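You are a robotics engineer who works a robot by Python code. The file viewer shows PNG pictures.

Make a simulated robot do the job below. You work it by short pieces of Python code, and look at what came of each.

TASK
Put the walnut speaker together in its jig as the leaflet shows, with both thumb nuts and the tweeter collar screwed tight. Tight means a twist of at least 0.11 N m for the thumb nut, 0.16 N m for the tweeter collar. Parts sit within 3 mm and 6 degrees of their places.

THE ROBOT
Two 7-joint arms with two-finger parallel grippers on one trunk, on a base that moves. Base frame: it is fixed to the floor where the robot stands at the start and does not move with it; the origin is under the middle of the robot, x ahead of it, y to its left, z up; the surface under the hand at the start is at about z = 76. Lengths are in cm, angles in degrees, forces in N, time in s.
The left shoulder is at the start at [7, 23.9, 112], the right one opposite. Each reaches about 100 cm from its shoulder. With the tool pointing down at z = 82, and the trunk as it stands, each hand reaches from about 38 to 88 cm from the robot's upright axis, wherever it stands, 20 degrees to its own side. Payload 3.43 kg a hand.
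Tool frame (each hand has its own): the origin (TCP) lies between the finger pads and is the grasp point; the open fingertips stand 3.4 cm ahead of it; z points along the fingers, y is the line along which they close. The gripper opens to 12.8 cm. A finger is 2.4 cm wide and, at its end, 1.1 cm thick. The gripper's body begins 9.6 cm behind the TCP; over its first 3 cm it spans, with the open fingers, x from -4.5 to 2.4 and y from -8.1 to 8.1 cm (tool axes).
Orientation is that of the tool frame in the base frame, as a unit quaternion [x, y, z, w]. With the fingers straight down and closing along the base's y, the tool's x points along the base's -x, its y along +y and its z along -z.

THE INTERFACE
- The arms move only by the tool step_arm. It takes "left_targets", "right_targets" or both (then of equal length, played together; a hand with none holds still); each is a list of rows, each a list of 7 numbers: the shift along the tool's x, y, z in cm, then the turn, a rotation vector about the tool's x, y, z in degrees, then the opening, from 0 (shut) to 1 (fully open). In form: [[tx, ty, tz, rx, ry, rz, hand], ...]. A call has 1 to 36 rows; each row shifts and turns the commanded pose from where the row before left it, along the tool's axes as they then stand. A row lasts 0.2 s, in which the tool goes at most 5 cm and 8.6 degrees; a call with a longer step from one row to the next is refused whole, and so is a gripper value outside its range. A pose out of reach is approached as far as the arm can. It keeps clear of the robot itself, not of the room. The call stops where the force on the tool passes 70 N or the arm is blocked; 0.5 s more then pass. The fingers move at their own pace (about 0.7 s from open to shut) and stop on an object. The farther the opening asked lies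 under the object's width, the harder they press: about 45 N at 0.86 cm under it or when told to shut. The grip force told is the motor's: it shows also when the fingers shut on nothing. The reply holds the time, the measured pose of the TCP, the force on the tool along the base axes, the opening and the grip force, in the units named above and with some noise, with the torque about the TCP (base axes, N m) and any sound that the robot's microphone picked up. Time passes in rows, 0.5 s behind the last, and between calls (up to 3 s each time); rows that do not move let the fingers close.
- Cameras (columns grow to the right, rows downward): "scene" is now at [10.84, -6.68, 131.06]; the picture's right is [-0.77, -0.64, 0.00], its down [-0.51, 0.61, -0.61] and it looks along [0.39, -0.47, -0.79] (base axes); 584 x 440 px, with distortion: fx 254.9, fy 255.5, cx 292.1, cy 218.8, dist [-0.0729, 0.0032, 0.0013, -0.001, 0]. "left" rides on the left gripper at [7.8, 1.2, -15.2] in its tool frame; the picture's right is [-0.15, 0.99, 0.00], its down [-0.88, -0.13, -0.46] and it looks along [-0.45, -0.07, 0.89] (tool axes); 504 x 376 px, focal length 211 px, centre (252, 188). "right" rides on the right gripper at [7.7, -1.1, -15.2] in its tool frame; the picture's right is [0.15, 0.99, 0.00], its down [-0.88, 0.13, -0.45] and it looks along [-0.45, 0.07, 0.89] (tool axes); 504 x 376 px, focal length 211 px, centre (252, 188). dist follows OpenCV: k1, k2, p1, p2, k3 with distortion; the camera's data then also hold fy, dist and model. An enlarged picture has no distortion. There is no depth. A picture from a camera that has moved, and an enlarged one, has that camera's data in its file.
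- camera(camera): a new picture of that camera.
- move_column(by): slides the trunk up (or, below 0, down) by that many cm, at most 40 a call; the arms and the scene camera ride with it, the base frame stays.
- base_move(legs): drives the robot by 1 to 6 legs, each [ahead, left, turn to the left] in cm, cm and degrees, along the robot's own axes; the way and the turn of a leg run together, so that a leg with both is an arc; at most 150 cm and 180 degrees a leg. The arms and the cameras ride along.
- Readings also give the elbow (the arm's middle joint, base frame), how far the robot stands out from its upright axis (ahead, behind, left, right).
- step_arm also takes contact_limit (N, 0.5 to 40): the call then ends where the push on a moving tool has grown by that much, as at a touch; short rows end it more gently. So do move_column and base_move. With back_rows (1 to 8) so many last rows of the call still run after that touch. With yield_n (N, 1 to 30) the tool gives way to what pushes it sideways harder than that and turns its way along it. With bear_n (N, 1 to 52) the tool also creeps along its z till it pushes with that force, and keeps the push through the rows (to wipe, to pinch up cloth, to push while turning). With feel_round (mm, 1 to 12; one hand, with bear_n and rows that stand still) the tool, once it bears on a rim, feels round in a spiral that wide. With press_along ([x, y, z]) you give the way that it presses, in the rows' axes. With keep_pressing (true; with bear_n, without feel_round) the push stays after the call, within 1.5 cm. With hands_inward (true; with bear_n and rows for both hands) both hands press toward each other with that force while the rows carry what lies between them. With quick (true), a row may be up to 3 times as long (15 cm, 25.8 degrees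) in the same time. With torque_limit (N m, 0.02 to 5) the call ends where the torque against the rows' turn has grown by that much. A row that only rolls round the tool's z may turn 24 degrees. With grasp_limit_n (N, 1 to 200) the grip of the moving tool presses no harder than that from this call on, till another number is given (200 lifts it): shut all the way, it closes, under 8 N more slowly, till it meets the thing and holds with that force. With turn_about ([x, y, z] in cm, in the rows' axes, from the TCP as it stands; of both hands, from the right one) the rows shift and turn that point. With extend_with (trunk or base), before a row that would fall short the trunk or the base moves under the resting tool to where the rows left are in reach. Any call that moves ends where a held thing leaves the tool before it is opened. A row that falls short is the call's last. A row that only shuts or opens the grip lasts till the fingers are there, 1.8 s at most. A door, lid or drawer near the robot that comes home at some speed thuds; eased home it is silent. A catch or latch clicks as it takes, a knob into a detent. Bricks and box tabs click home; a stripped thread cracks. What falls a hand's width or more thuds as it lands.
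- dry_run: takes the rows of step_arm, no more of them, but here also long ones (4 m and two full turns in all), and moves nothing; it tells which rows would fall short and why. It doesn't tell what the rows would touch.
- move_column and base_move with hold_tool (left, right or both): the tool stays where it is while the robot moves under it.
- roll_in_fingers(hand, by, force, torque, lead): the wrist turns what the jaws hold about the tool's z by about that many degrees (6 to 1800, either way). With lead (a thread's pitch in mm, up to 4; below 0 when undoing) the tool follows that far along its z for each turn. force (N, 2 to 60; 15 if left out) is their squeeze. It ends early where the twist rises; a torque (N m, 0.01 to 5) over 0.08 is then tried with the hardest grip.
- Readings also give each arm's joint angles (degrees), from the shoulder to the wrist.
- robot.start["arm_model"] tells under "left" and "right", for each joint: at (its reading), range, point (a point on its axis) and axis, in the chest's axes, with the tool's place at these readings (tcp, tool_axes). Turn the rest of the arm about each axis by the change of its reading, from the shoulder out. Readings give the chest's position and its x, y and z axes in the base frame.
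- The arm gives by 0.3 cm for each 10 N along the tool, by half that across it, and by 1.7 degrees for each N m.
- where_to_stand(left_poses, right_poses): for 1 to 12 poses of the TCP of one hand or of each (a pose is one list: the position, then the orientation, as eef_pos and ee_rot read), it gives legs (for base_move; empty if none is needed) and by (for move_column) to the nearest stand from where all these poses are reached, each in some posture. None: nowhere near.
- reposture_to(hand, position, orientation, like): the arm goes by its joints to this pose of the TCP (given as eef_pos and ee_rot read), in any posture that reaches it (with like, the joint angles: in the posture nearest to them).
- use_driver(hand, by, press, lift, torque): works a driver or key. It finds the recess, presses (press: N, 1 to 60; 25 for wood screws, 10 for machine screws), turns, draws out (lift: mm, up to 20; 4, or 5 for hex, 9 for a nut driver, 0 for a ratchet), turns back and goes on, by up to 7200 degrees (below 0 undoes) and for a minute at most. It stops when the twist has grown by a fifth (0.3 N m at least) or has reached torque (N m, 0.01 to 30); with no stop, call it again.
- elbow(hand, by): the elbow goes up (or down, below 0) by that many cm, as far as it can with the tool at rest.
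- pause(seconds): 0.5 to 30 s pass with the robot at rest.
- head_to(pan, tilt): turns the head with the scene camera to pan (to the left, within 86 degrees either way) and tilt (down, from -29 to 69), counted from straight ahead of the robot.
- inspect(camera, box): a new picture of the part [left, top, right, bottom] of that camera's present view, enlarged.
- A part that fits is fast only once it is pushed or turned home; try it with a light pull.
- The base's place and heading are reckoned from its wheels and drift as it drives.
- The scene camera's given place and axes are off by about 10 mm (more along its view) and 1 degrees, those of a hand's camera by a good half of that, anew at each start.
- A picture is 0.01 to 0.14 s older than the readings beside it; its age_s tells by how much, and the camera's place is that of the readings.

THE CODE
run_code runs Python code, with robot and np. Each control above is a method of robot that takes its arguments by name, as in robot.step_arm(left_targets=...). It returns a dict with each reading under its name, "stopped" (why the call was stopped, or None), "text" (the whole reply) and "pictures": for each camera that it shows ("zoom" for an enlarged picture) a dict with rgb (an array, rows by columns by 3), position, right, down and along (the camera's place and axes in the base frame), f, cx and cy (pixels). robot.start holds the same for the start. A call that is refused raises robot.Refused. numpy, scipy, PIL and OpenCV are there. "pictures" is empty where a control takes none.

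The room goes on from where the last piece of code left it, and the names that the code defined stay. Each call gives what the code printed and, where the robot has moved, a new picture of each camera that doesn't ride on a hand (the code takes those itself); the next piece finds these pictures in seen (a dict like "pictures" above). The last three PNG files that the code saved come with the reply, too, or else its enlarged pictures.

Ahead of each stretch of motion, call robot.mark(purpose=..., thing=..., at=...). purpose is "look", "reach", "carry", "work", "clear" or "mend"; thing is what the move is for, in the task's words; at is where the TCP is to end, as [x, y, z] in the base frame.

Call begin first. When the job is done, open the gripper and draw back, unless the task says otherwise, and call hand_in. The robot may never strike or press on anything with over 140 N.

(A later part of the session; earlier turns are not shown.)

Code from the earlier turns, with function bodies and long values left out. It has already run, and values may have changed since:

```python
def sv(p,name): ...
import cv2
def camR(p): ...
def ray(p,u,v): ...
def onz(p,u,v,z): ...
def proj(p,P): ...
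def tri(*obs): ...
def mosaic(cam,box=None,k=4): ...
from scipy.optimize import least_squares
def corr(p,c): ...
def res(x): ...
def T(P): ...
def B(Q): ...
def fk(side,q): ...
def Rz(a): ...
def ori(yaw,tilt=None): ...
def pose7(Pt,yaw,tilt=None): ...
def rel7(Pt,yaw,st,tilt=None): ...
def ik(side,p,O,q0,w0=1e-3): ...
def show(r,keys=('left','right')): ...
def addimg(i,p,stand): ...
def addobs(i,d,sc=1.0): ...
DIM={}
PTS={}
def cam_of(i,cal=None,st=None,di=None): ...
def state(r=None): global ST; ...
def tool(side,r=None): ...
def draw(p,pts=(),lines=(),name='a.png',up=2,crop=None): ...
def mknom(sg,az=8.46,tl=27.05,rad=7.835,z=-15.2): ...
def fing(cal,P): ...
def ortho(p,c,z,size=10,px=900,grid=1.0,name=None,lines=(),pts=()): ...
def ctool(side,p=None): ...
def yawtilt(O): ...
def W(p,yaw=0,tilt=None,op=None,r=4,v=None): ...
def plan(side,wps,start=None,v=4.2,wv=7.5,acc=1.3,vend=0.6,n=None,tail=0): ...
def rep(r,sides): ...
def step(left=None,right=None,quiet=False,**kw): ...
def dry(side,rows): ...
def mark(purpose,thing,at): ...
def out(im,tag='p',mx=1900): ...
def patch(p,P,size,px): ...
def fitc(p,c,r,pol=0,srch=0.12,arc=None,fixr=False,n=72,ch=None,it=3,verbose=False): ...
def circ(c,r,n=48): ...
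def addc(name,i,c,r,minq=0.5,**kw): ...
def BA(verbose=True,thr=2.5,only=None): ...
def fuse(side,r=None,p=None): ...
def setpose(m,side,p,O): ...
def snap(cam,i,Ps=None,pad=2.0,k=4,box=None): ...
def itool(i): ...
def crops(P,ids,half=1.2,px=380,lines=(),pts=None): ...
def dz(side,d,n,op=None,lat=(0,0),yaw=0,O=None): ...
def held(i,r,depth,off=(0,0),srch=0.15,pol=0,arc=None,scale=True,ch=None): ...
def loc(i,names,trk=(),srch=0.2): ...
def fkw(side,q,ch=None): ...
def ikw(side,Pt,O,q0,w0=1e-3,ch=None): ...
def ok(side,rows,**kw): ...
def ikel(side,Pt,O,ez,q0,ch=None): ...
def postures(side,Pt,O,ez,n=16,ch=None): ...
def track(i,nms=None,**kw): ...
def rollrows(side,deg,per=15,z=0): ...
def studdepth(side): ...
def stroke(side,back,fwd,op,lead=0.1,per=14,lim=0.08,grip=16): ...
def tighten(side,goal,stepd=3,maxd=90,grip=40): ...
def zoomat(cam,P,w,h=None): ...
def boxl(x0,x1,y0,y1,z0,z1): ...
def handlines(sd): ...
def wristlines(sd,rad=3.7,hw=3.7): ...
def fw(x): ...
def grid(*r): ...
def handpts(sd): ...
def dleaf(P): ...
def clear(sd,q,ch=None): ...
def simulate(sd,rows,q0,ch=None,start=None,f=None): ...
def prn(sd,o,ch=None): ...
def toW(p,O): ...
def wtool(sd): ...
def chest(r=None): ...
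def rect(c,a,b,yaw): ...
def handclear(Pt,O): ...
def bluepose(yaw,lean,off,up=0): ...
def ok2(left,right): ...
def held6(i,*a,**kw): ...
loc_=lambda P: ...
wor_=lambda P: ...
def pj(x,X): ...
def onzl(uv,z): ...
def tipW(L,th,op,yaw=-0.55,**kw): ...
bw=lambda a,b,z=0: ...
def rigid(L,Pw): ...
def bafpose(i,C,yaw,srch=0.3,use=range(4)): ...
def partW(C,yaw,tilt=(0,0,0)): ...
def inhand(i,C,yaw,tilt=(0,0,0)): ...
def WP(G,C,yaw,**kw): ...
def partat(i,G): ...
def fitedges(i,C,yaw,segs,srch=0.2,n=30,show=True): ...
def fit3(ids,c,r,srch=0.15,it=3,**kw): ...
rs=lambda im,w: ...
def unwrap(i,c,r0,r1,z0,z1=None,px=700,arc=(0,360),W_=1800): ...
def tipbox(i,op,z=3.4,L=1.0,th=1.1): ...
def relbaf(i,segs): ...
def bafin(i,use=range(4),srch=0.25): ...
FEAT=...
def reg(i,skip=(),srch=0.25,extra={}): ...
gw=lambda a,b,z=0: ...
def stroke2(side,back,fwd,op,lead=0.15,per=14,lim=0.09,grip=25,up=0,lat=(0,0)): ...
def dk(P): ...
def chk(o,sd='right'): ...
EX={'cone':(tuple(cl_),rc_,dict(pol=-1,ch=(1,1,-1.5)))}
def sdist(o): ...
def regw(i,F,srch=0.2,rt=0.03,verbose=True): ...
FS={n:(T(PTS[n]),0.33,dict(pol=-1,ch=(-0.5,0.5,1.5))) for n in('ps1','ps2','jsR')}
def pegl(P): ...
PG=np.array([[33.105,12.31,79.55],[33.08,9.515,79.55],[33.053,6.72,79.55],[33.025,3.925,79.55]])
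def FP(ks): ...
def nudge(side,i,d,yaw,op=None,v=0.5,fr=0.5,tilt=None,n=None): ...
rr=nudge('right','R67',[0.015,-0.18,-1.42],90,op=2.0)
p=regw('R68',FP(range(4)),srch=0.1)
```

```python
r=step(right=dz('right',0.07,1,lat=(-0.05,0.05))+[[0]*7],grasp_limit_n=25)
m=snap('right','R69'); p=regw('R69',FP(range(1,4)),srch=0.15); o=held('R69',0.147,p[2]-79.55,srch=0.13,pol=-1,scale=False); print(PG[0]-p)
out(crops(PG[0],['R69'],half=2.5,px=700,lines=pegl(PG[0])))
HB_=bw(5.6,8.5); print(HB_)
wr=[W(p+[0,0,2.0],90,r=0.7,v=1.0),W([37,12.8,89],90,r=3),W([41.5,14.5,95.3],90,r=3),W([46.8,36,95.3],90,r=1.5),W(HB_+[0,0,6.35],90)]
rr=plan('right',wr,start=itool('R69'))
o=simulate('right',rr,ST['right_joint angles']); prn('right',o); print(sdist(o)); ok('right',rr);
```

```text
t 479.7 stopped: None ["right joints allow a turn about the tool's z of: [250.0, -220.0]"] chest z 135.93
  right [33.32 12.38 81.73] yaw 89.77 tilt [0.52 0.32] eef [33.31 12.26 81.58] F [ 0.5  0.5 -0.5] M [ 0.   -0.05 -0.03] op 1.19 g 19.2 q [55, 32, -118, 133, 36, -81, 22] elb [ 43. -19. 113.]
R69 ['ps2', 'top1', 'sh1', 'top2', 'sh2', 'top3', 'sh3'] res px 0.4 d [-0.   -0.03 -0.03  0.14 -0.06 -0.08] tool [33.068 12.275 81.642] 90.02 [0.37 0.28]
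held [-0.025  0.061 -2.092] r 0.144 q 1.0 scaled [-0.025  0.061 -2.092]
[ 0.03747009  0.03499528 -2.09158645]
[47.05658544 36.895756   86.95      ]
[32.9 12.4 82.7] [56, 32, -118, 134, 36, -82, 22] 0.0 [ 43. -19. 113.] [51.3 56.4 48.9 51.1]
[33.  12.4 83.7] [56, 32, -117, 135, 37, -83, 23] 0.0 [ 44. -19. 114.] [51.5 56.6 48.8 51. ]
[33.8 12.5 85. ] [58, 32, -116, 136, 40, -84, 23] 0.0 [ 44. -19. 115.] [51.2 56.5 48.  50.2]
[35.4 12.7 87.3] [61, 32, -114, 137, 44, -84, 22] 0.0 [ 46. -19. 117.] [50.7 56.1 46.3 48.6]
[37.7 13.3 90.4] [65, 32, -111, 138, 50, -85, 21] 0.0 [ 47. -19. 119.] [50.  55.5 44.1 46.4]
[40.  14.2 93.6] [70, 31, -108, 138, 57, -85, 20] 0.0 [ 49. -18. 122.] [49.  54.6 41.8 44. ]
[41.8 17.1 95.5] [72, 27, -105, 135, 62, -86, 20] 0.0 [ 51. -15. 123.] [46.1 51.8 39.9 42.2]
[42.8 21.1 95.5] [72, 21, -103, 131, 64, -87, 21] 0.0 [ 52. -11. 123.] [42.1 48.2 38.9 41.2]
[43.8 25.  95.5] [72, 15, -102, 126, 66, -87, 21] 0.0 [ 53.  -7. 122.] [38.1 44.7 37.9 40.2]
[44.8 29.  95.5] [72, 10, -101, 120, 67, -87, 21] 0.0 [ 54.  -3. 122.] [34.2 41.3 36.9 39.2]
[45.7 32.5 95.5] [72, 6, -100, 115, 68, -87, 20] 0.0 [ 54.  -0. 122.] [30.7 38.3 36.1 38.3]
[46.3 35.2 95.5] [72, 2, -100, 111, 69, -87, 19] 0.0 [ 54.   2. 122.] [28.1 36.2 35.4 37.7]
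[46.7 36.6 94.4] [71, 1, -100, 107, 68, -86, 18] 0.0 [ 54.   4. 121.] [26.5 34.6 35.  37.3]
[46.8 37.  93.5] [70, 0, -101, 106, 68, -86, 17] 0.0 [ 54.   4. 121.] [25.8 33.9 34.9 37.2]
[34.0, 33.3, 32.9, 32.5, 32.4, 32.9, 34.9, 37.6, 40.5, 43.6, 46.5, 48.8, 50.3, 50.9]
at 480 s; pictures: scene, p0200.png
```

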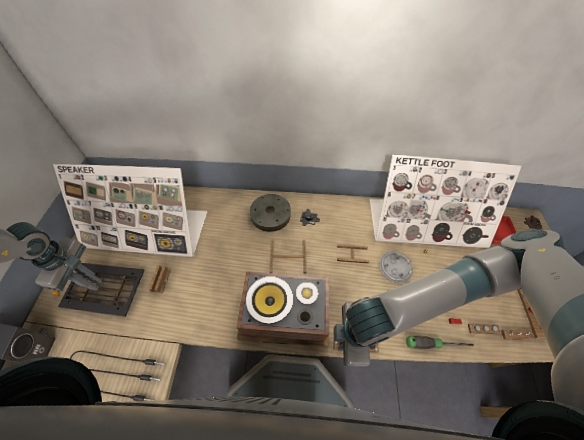

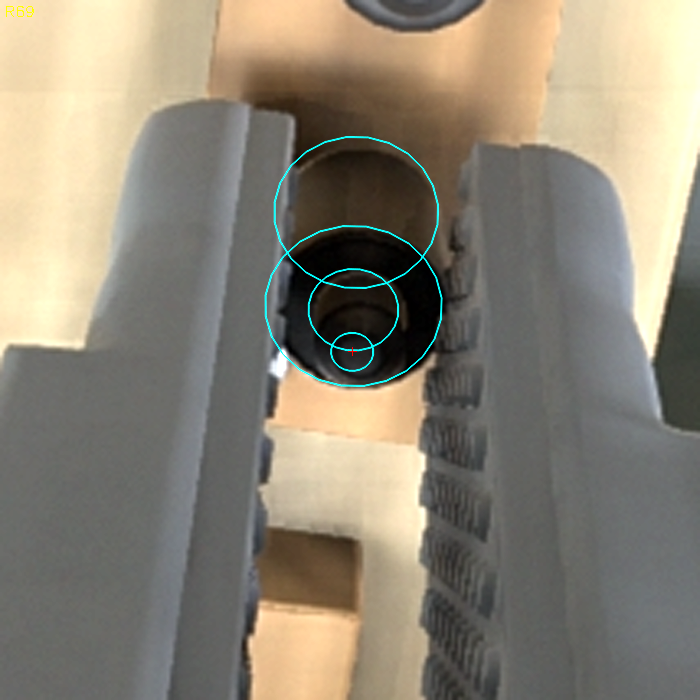

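```python
mark('carry','grille peg',HB_+[0,0,4.6])
r=step(right=rr)
FEAT.update(EX); FEAT['trim']=((0,4,1.05),4.8,dict(pol=0))
m=snap('right','R70'); p=reg('R70'); o=held('R70',0.147,2.09,srch=0.13,pol=-1,scale=False); print(p+o[0]-HB_); out(m)
out(crops(HB_+[0,0,1],['R70'],half=2.5,px=800,lines=pegl(p+o[0])+[circ(HB_,0.39)]))
```

```text
t 483.0 stopped: None ["right joints allow a turn about the tool's z of: [170.0, -190.0]"] chest z 135.99
  right [47.36 36.89 93.28] yaw 89.75 tilt [ 0.01 -0.13] eef [47.22 37.02 93.24] F [ 1.1 -0.2 -0.6] M [0.   0.   0.01] op 1.16 g 26.0 q [70, 0, -100, 106, 67, -86, 17] elb [ 54.   4. 121.]
R70 ['hFL', 'hBL', 'port', 'cone', 'trim'] res px 0.4 d [-0.04  0.04 -0.08 -0.03  0.05 -0.07] tool [46.954 37.036 93.354] 90.05 [-0.04 -0.09]
held [-0.014  0.041 -2.09 ] r 0.14 q 0.99 scaled [-0.014  0.041 -2.09 ]
[-0.11686326  0.18161189  4.31435088]
at 483 s; pictures: scene, p0201.png, p0202.png
```

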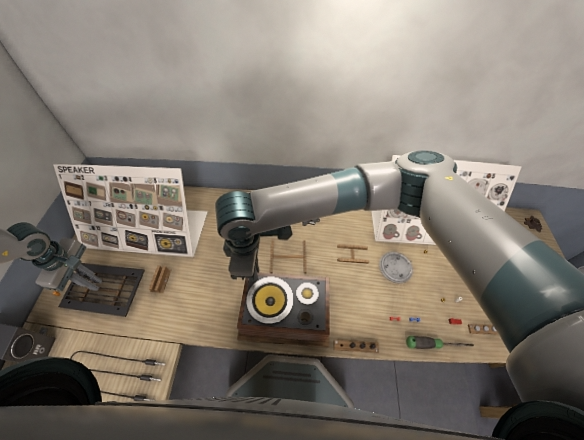

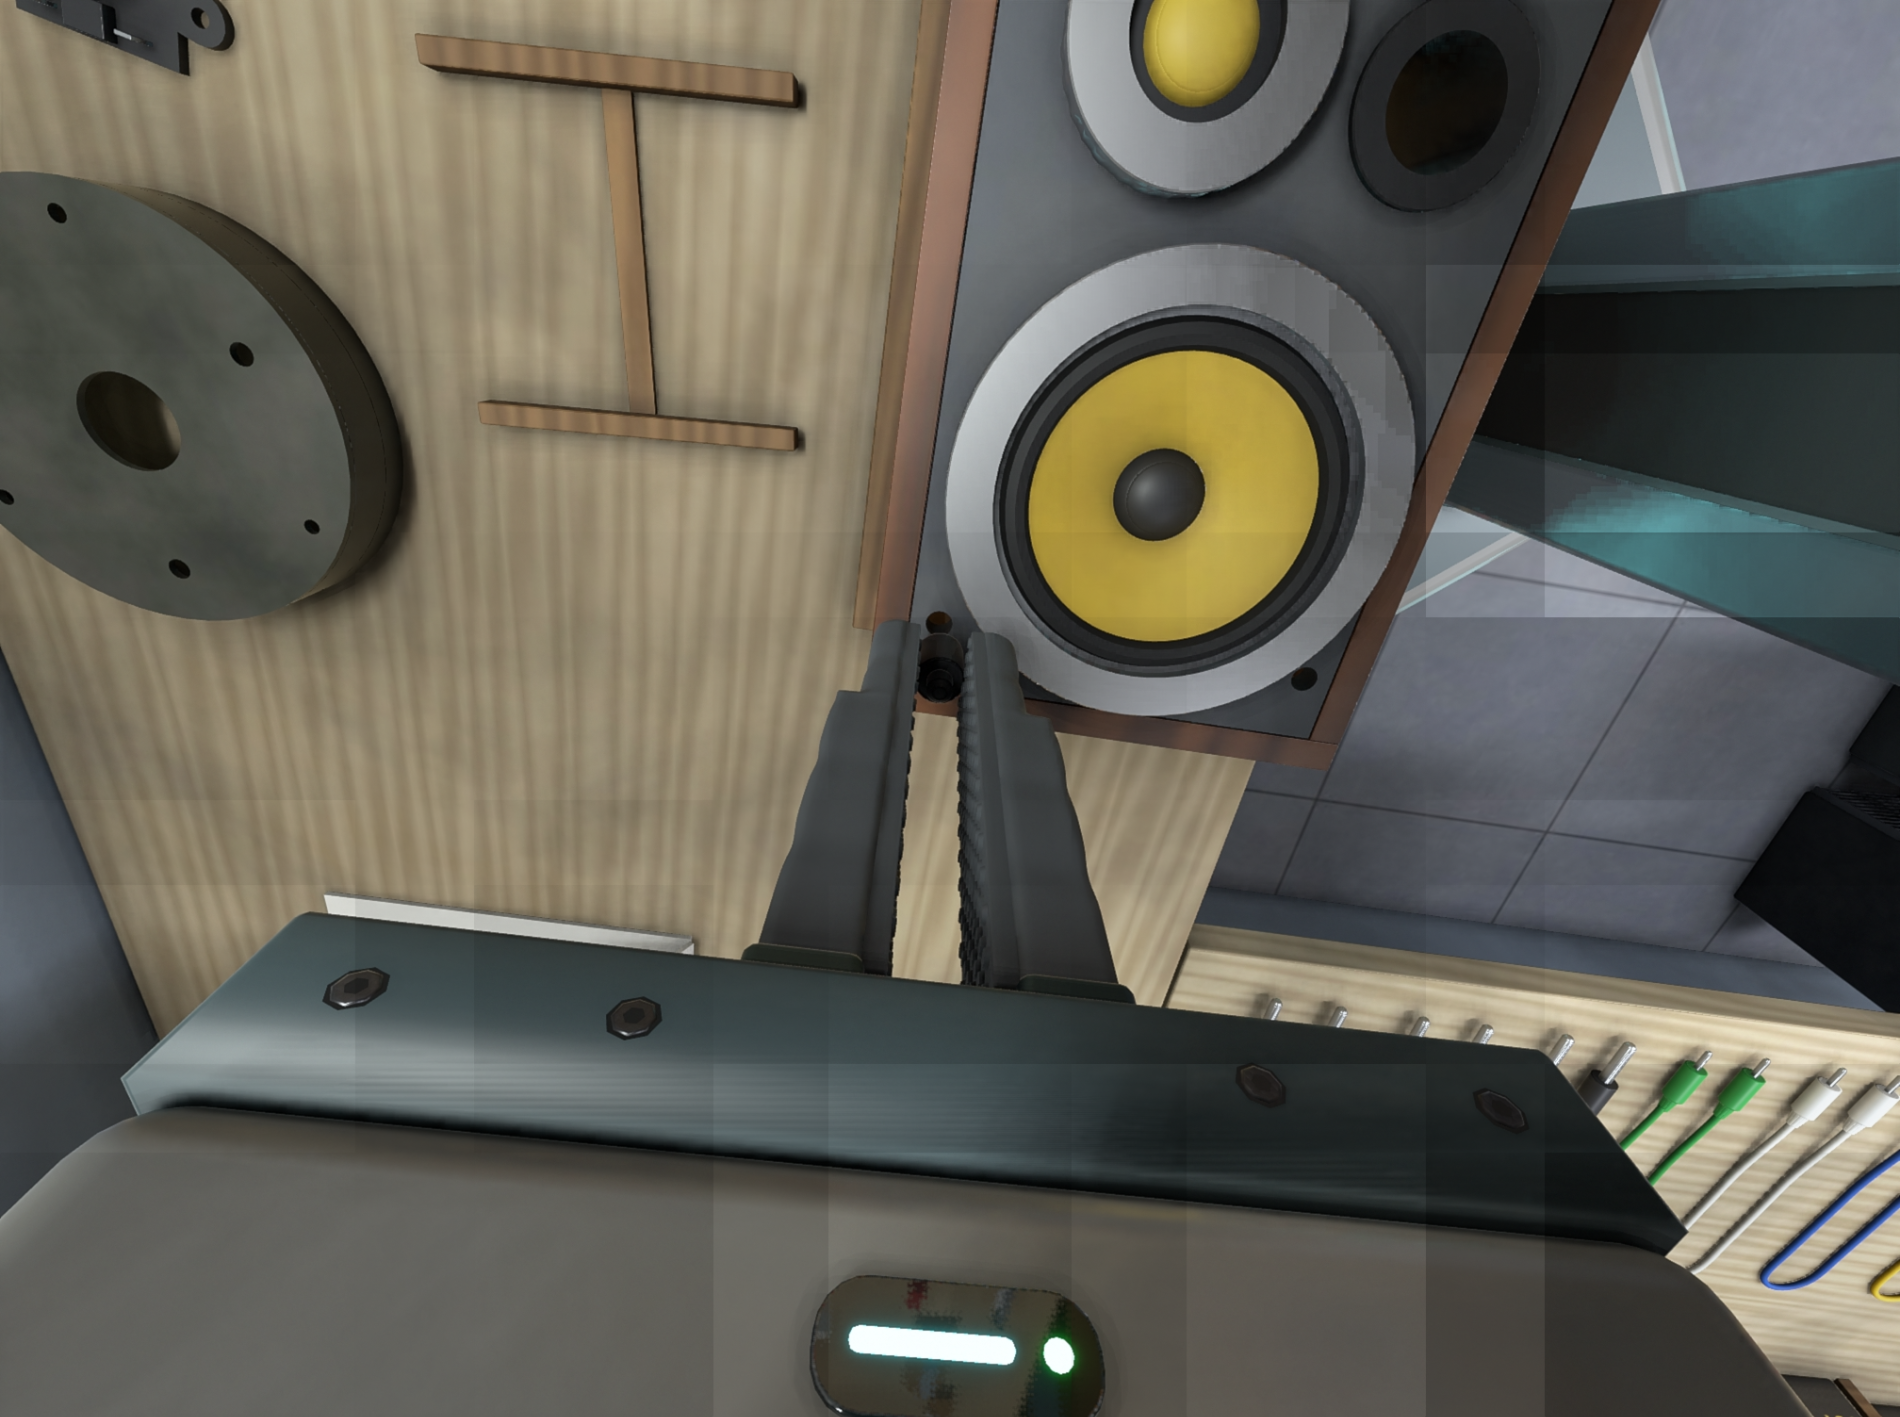

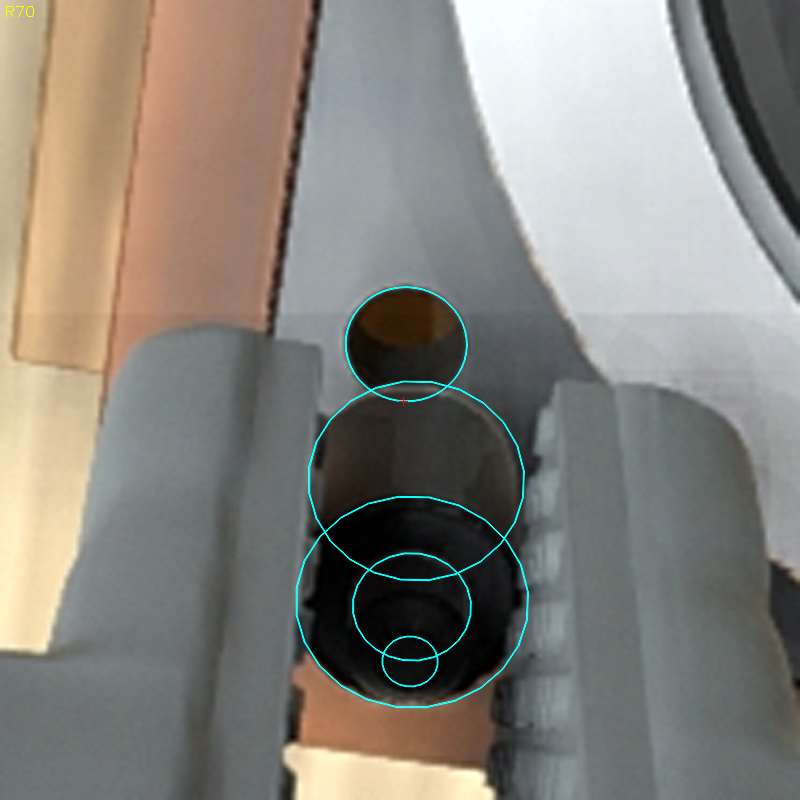

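```python
def pegpose(i,dep,show=True):
    "held peg: top flat and the near arc of the body's foot -> (top, foot) in the table frame"
    p=T(itool(i)[0]); c=cam_of(i); y=yawtilt(itool(i)[1])[0]
    t,rt,qt=fitc(c,p+[0,0,-dep],0.146,srch=0.14,pol=-1)
    f,rf,qf=fitc(c,t-[0,0,2.5],0.63,srch=0.1,pol=0,arc=(180+y-50,180+y+50),fixr=True)
    if show: print(i,'top',(t-p).round(3),round(rt,3),round(qt,2),'foot-top',(f-t).round(3),round(qf,2))
    return t,f
for i,k in(('R67',0),('R68',0),('R67',1),('R68',1)):
    f,rf,qf=fitc(cam_of(i),PG[k]-[0,0,2.5],0.63,srch=0.1,pol=0,arc=(220,320),fixr=True); print(i,k,(f-PG[k]).round(3),qf)
t,f=pegpose('R69',2.09); t,f=pegpose('R70',2.09)
d=t-HB_
r=step(right=dz('right',0.55,3,op=0,lat=(-0.8*d[0],-0.8*d[1])),contact_limit=3)
m=snap('right','R71'); p=reg('R71'); t,f=pegpose('R71',2.09); print(t-HB_,f-HB_)
out(crops(HB_+[0,0,1],['R71'],half=2.5,px=800,lines=pegl(t)+[circ(HB_,0.39)]))
```

```text
R67 0 [-0.021  0.03  -2.5  ] 0.9861111111111112
R68 0 [-0.011  0.042 -2.5  ] 0.9861111111111112
R67 1 [-0.006  0.006 -2.5  ] 1.0
R68 1 [-0.005  0.014 -2.5  ] 1.0
R69 top [-0.025  0.06  -2.09 ] 0.144 1.0 foot-top [ 0.013  0.052 -2.5  ] 0.86
R70 top [-0.015  0.041 -2.09 ] 0.14 0.96 foot-top [ 0.039  0.028 -2.5  ] 0.83
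t 484.0 stopped: None ["right joints allow a turn about the tool's z of: [170.0, -190.0]"] chest z 135.98
  right [47.47 36.93 92.87] yaw 89.84 tilt [ 0.08 -0.19] eef [47.35 36.89 92.65] F [0.3 0.3 0.8] M [-0.02 -0.01  0.  ] op 1.16 g 26.1 q [69, 0, -101, 106, 67, -86, 17] elb [ 54.   3. 120.]
R71 ['hFL', 'port', 'cone', 'trim'] res px 0.4 d [-0.04 -0.1  -0.07 -0.02  0.05  0.03] tool [47.097 36.858 92.777] 90.0 [-0.04 -0.13]
R71 top [-0.006  0.042 -2.09 ] 0.138 0.99 foot-top [ 0.006  0.019 -2.5  ] 0.67
[0.03423049 0.00411686 3.73719585] [0.03984194 0.02288282 1.23719585]
at 484 s; pictures: scene, p0203.png
```

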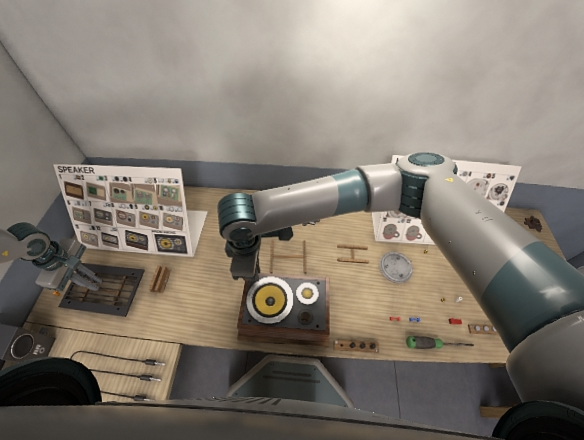

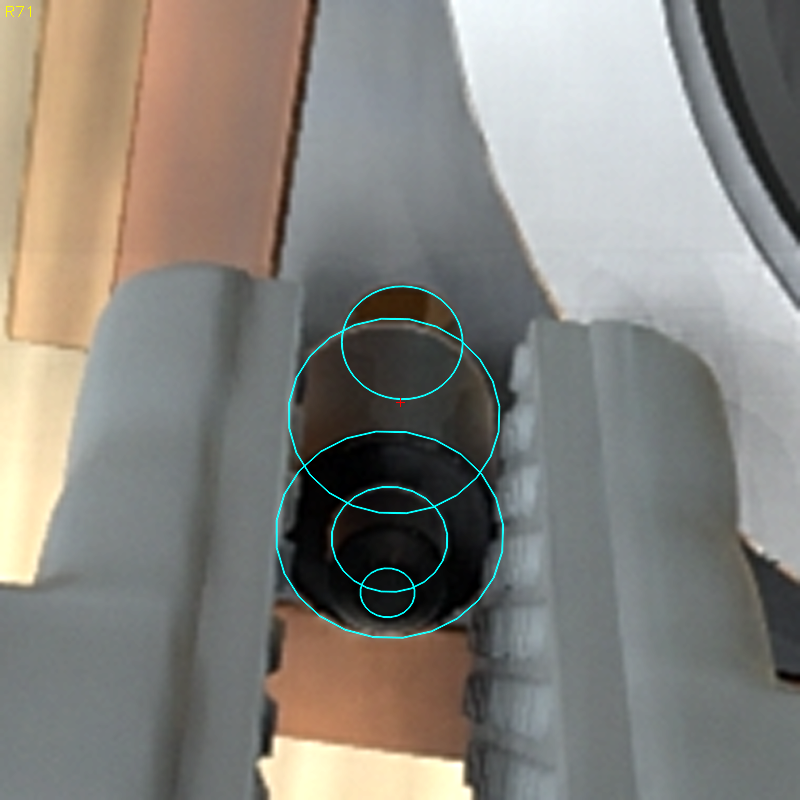

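```python
r=step(right=dz('right',0.15,1,op=0,lat=(-0.035,0))+dz('right',0.9,4,op=0)+dz('right',0.55,5,op=0),contact_limit=7)
m=snap('right','R72'); p=reg('R72'); t,f=pegpose('R72',2.09); print(t-HB_,f-HB_)
out(crops(HB_+[0,0,1],['R72'],half=2.5,px=800,lines=pegl(t)+[circ(HB_,0.39)]))
```

```text
t 485.9 stopped: stopped in row 7 (right hand): the force on the tool changed by as much as was asked; the commanded pose now lies on the row's line, as far along as the tool got ["right joints allow a turn about the tool's z of: [170.0, -190.0]", "stopped in row 7 (right hand): the force on the tool changed by as much as was asked; the commanded pose now lies on the row's line, as far along as the tool got"] chest z 135.97
  right [47.33 36.96 91.78] yaw 89.94 tilt [ 0.08 -0.03] eef [47.3  36.78 91.98] F [ 0.   1.2 -1.3] M [0.09 0.01 0.  ] op 1.16 g 26.8 q [69, 0, -101, 105, 66, -85, 17] elb [ 53.   4. 120.]
R72 ['hFL', 'port', 'cone', 'trim'] res px 0.4 d [-0.05 -0.08 -0.15 -0.02  0.05  0.06] tool [47.019 36.812 91.977] 90.02 [ 0.03 -0.  ]
R72 top [-0.015  0.027 -2.09 ] 0.141 1.0 foot-top [ 0.065  0.066 -2.5  ] 0.99
[-0.05321172 -0.05684206  2.93675592] [0.01198547 0.00951415 0.43675592]
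at 486 s; pictures: scene, p0204.png
```

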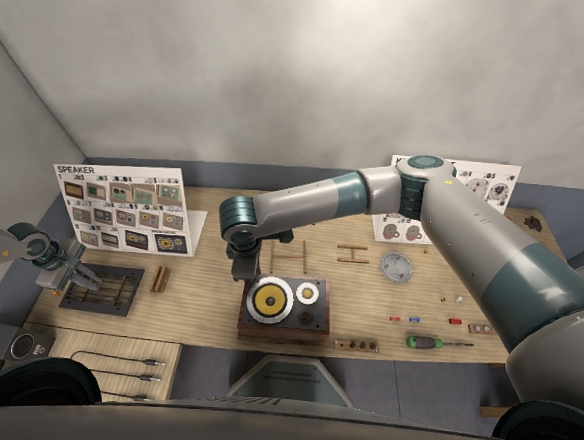

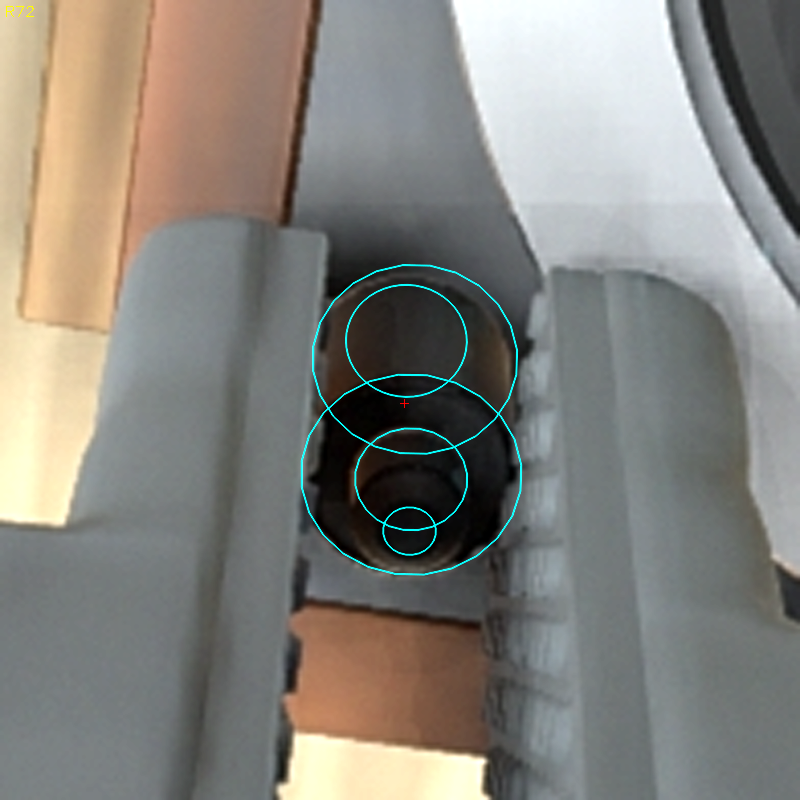

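```python
r=step(right=dz('right',0.0,2,op=0,lat=(0.055,0.065))+dz('right',0.8,8,op=0),contact_limit=8)
m=snap('right','R73'); p=reg('R73'); t,f=pegpose('R73',2.09); print(t-HB_,f-HB_)
out(crops(HB_+[0,0,1],['R73'],half=2.5,px=800,lines=pegl(t)+[circ(HB_,0.39)]))
```

```text
t 488.0 stopped: stopped in row 8 (right hand): the force on the tool changed by as much as was asked; the commanded pose now lies on the row's line, as far along as the tool got ["right joints allow a turn about the tool's z of: [170.0, -200.0]", "stopped in row 8 (right hand): the force on the tool changed by as much as was asked; the commanded pose now lies on the row's line, as far along as the tool got"] chest z 135.97
  right [47.32 36.89 91.95] yaw 89.86 tilt [0.04 0.23] eef [47.46 36.84 91.91] F [-1.2  1.2 -0.9] M [0.06 0.02 0.05] op 1.16 g 26.2 q [68, 0, -101, 105, 66, -85, 16] elb [ 53.   3. 120.]
R73 ['hFL', 'port', 'cone', 'trim'] res px 0.4 d [-0.02 -0.11 -0.04  0.02  0.07  0.01] tool [47.064 36.813 91.914] 90.03 [-0.03  0.3 ]
R73 top [-0.027  0.022 -2.09 ] 0.14 0.96 foot-top [ 0.046  0.068 -2.5  ] 0.82
[-0.02015027 -0.05997433  2.87379983] [0.02634906 0.00761094 0.37379983]
at 488 s; pictures: scene, p0205.png
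```

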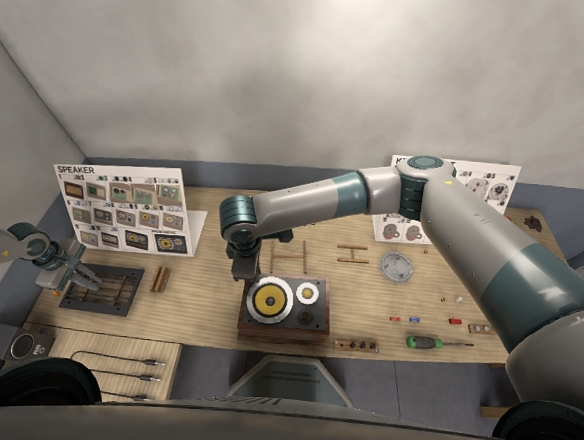

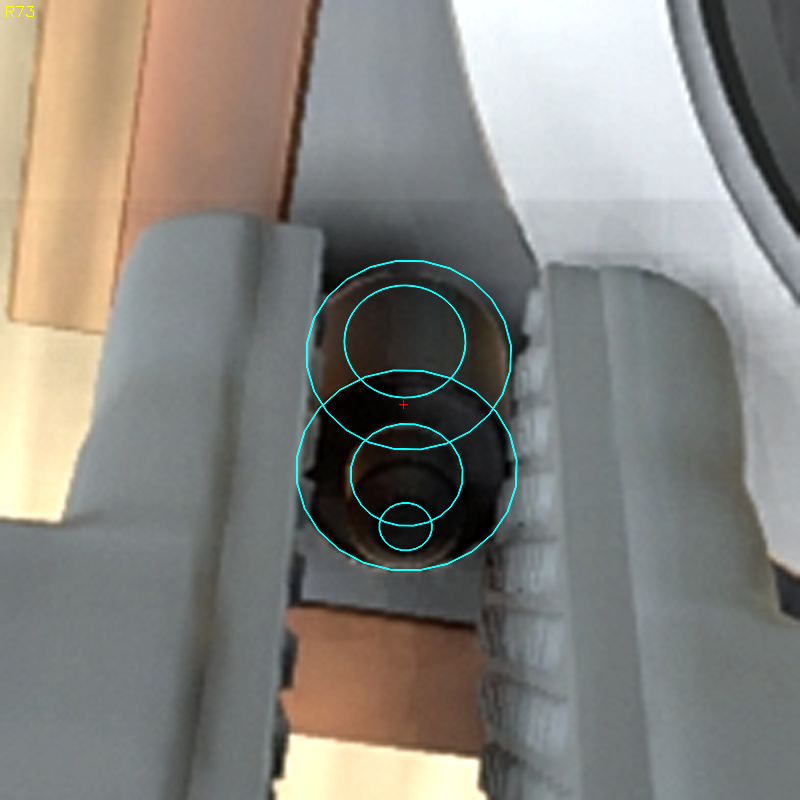

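```python
r=step(right=dz('right',0.0,1,op=0,lat=(-0.01,0.05))+[[0]*7]*5,bear_n=8,keep_pressing=True)
m=snap('right','R74'); p=reg('R74'); t,f=pegpose('R74',2.09); print(t-HB_,f-HB_, T(ST['right_force']))
out(crops(HB_+[0,0,1],['R74'],half=2.5,px=800,lines=pegl(t)+[circ(HB_,0.39)]))
print(proj(seen['scene'],B(np.array([PG[0],HB_]))))
m=snap('scene','S18',box=[325,330,385,360]); out(cv2.resize(m['rgb'],None,fx=3,fy=3,interpolation=cv2.INTER_CUBIC))
```

```text
t 489.3 stopped: None ["right joints allow a turn about the tool's z of: [180.0, -190.0]"] chest z 136.02
  right [47.39 36.94 91.93] yaw 89.82 tilt [ 0.03 -0.1 ] eef [47.29 36.79 91.71] F [-1.  -0.1  7.4] M [0.03 0.05 0.05] op 1.16 g 26.3 q [68, 0, -101, 105, 66, -85, 16] elb [ 54.   4. 120.]
R74 ['hFL', 'port', 'cone', 'trim'] res px 0.4 d [-0.03 -0.1  -0.07  0.    0.03  0.04] tool [47.032 36.816 91.839] 90.03 [-0.01 -0.06]
R74 top [-0.009  0.028 -2.09 ] 0.139 0.99 foot-top [ 0.053  0.065 -2.5  ] 0.82
[-0.03303411 -0.05224753  2.79948489] [0.02028424 0.01312461 0.29948489] [-0.99561127 -0.09358525  7.4       ]
[[345.82644502 343.02108611]
 [259.8016025  279.49951571]]
at 489 s; pictures: scene, p0206.png, p0207.png
```

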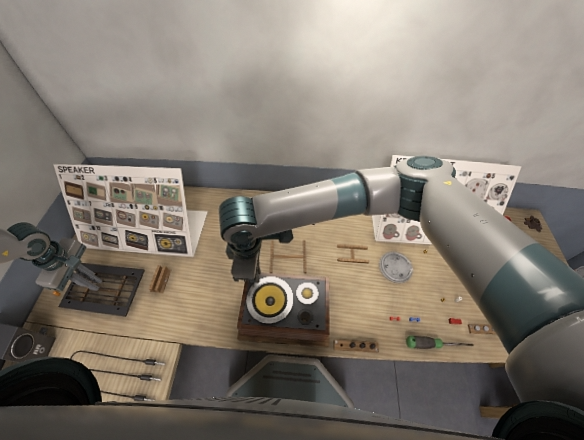

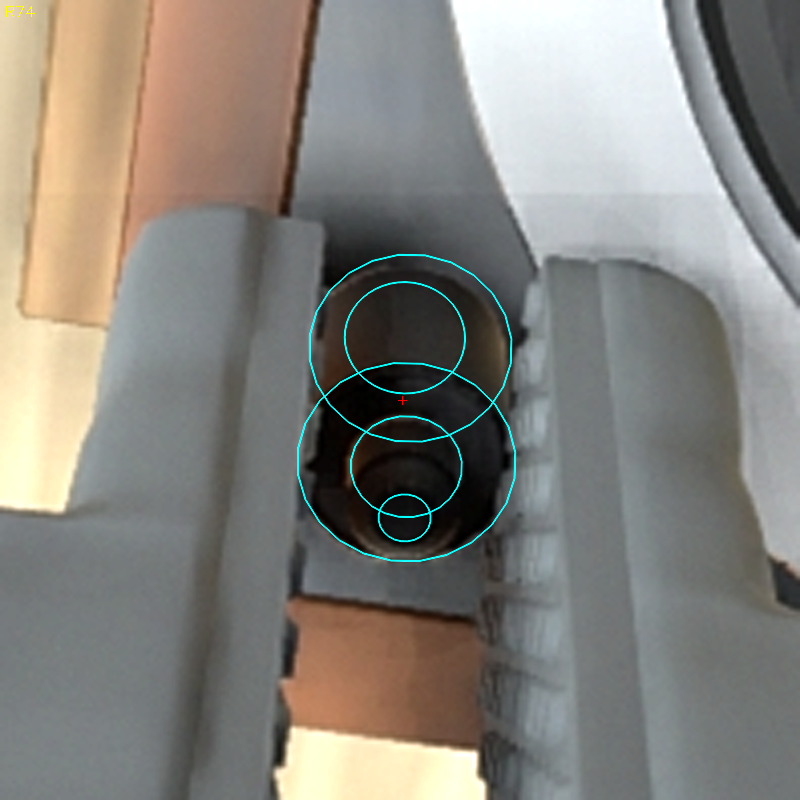

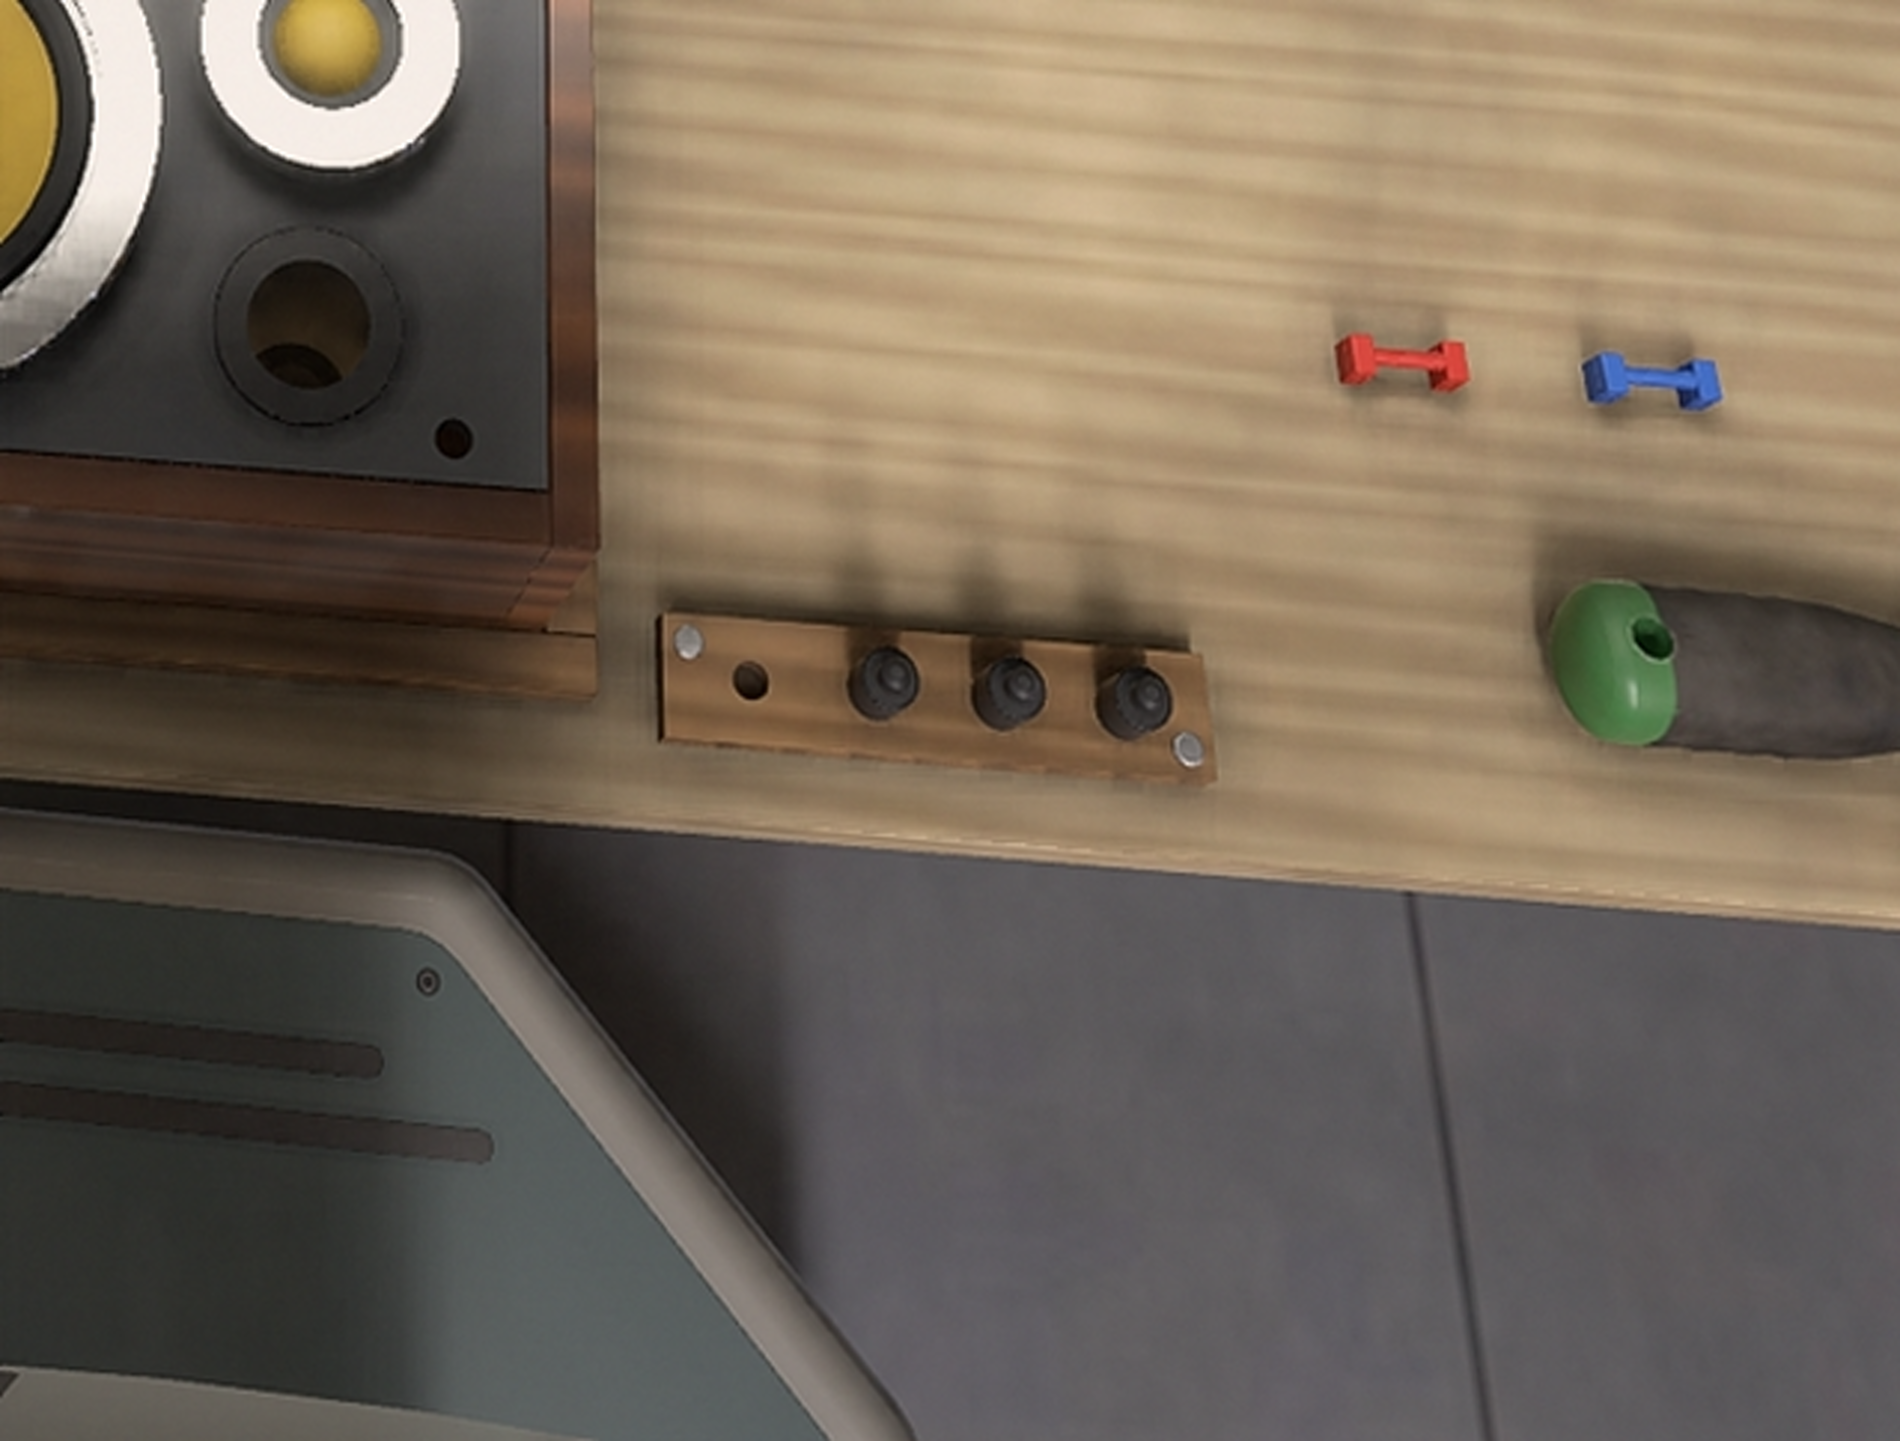

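```python
mark('clear','grille peg',HB_+[0,0,5.2])
r=step(right=[[0,0,-0.2,0,0,0,0.0],[0,0,0,0,0,0,2.4/12.8]])
m=snap('right','R75'); p=reg('R75')
c=cam_of('R75')
for z in(2.5,2.8):
    t,rt,qt=fitc(c,HB_+[0,0,z],0.146,srch=0.14,pol=-1); f,rf,qf=fitc(c,HB_+[0,0,z-2.5],0.63,srch=0.14,pol=0,arc=(200,340),fixr=True); print(z,(t-HB_).round(3),rt,qt,(f-HB_).round(3),qf)
out(crops(HB_+[0,0,1],['R75'],half=2.5,px=800,lines=pegl(HB_+[0,0,2.55])))
m=snap('scene','S19',box=[240,265,280,295]); out(crops(HB_+[0,0,1],['S19'],half=3.5,px=800,lines=pegl(HB_+[0,0,2.55])))
```

```text
t 490.0 stopped: None ["right joints allow a turn about the tool's z of: [180.0, -200.0]"] chest z 136.08
  right [47.51 36.84 91.6 ] yaw 89.91 tilt [-0.12 -0.05] eef [47.47 36.78 91.7 ] F [-0.5 -0.3 -0.4] M [-0.06 -0.01  0.01] op 2.36 g 0.1 q [68, 0, -101, 105, 66, -85, 16] elb [ 54.   4. 120.]
R75 ['hFL', 'port', 'cone', 'trim'] res px 0.4 d [-0.02 -0.02 -0.1  -0.02  0.03  0.09] tool [47.162 36.817 91.73 ] 90.03 [-0.12  0.  ]
2.5 [-0.063  0.083  2.5  ] 0.1541269103515855 1.0 [-0.034  0.135  0.   ] 0.8194444444444444
2.8 [-0.044 -0.06   2.8  ] 0.15153230780623142 1.0 [-0.019  0.019  0.3  ] 0.8472222222222222
at 490 s; pictures: scene, p0208.png, p0209.png
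```

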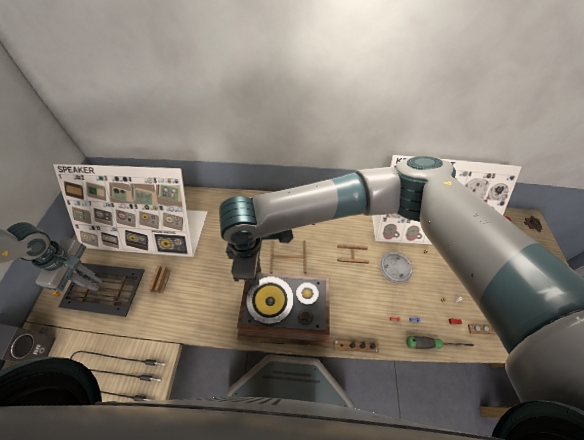

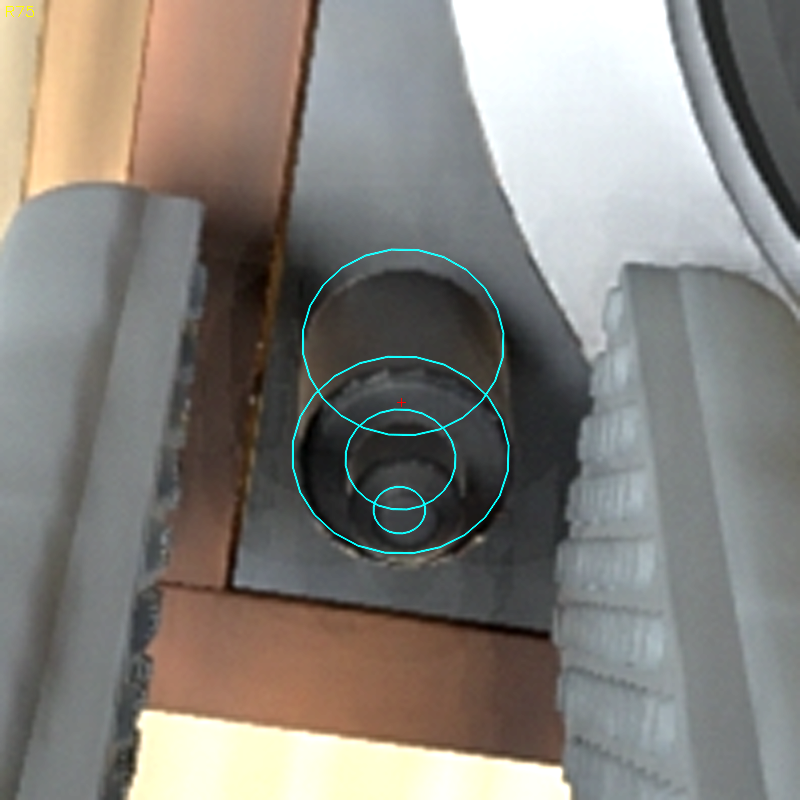

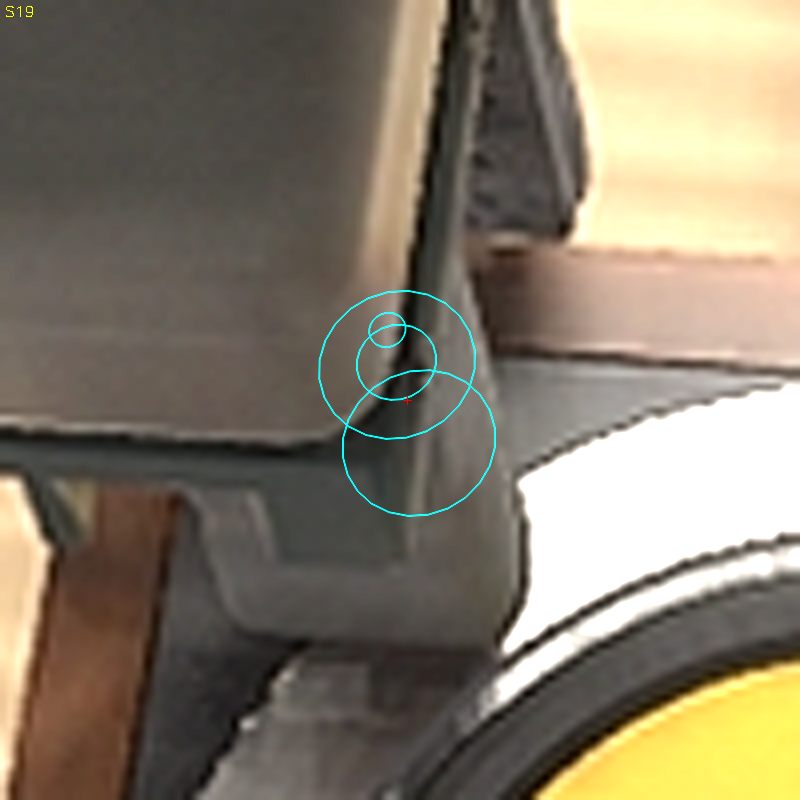

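```python
def topeg(k,i):
    p=T(itool(i)[0]); P=PG[k]
    wr=[W(p+[0,0,2.6],90,r=1.2),W([max(41.8,min(p[0],43)),min(p[1]-3,14.5),94],90,r=3),W([38.2,P[1]+0.8,89],90,r=3),W([33.4,P[1],84.3],90,r=1.0),W(P+[0,0,3.55],90)]
    rr=plan('right',wr,start=itool(i)); o=simulate('right',rr,ST['right_joint angles']); print([x[0].round(1).tolist() for x in o]); print(sdist(o)); return ok('right',rr)
rr=topeg(1,'R75')
mark('reach','grille peg',PG[1]+[0,0,2.15])
r=step(right=rr)
m=snap('right','R76'); F=FP(range(1,4)); p=regw('R76',F,srch=0.27,rt=0.04); p=regw('R76',F,srch=0.1); print(PG[1]-p); out(m)
m=snap('scene','S20',box=[235,265,335,345]); out(crops(HB_+[0,0,1],['S20'],half=3.5,px=800,lines=pegl(HB_+[0,0,2.55])))
```

```text
[[47.0, 36.9, 93.2], [46.7, 35.2, 94.5], [46.0, 31.6, 94.4], [45.3, 27.7, 94.4], [44.5, 23.7, 94.3], [43.8, 19.8, 94.3], [42.9, 15.9, 94.1], [41.0, 13.0, 92.3], [38.6, 11.0, 89.8], [36.3, 10.1, 87.4], [34.4, 9.8, 85.6], [33.2, 9.6, 84.2], [33.0, 9.6, 83.3]]
[51.1, 49.3, 46.5, 43.5, 40.7, 38.1, 35.8, 33.9, 32.7, 32.2, 32.1, 32.3, 32.8]
t 493.1 stopped: None ["right joints allow a turn about the tool's z of: [230.0, -220.0]"] chest z 136.19
  right [33.38  9.5  83.  ] yaw 89.78 tilt [-0.12 -0.12] eef [33.2   9.56 83.19] F [-0.9  0.3  0. ] M [ 0.01 -0.01  0.01] op 2.36 g 0.2 q [55, 36, -117, 136, 35, -82, 20] elb [ 42. -22. 114.]
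R76 ['ps1', 'ps2', 'top1', 'sh1', 'top2', 'sh2', 'top3', 'sh3'] res px 0.4 d [ 0.06  0.09 -0.01  0.2  -0.05  0.04] tool [32.976  9.571 83.112] 89.97 [-0.33 -0.15]
R76 ['ps1', 'ps2', 'top1', 'sh1', 'top2', 'sh2', 'top3', 'sh3'] res px 0.4 d [ 0.06  0.09 -0.01  0.2  -0.05  0.04] tool [32.976  9.572 83.112] 89.97 [-0.33 -0.15]
[ 0.10421357 -0.05720529 -3.56223161]
at 493 s; pictures: scene, p0210.png, p0211.png
```

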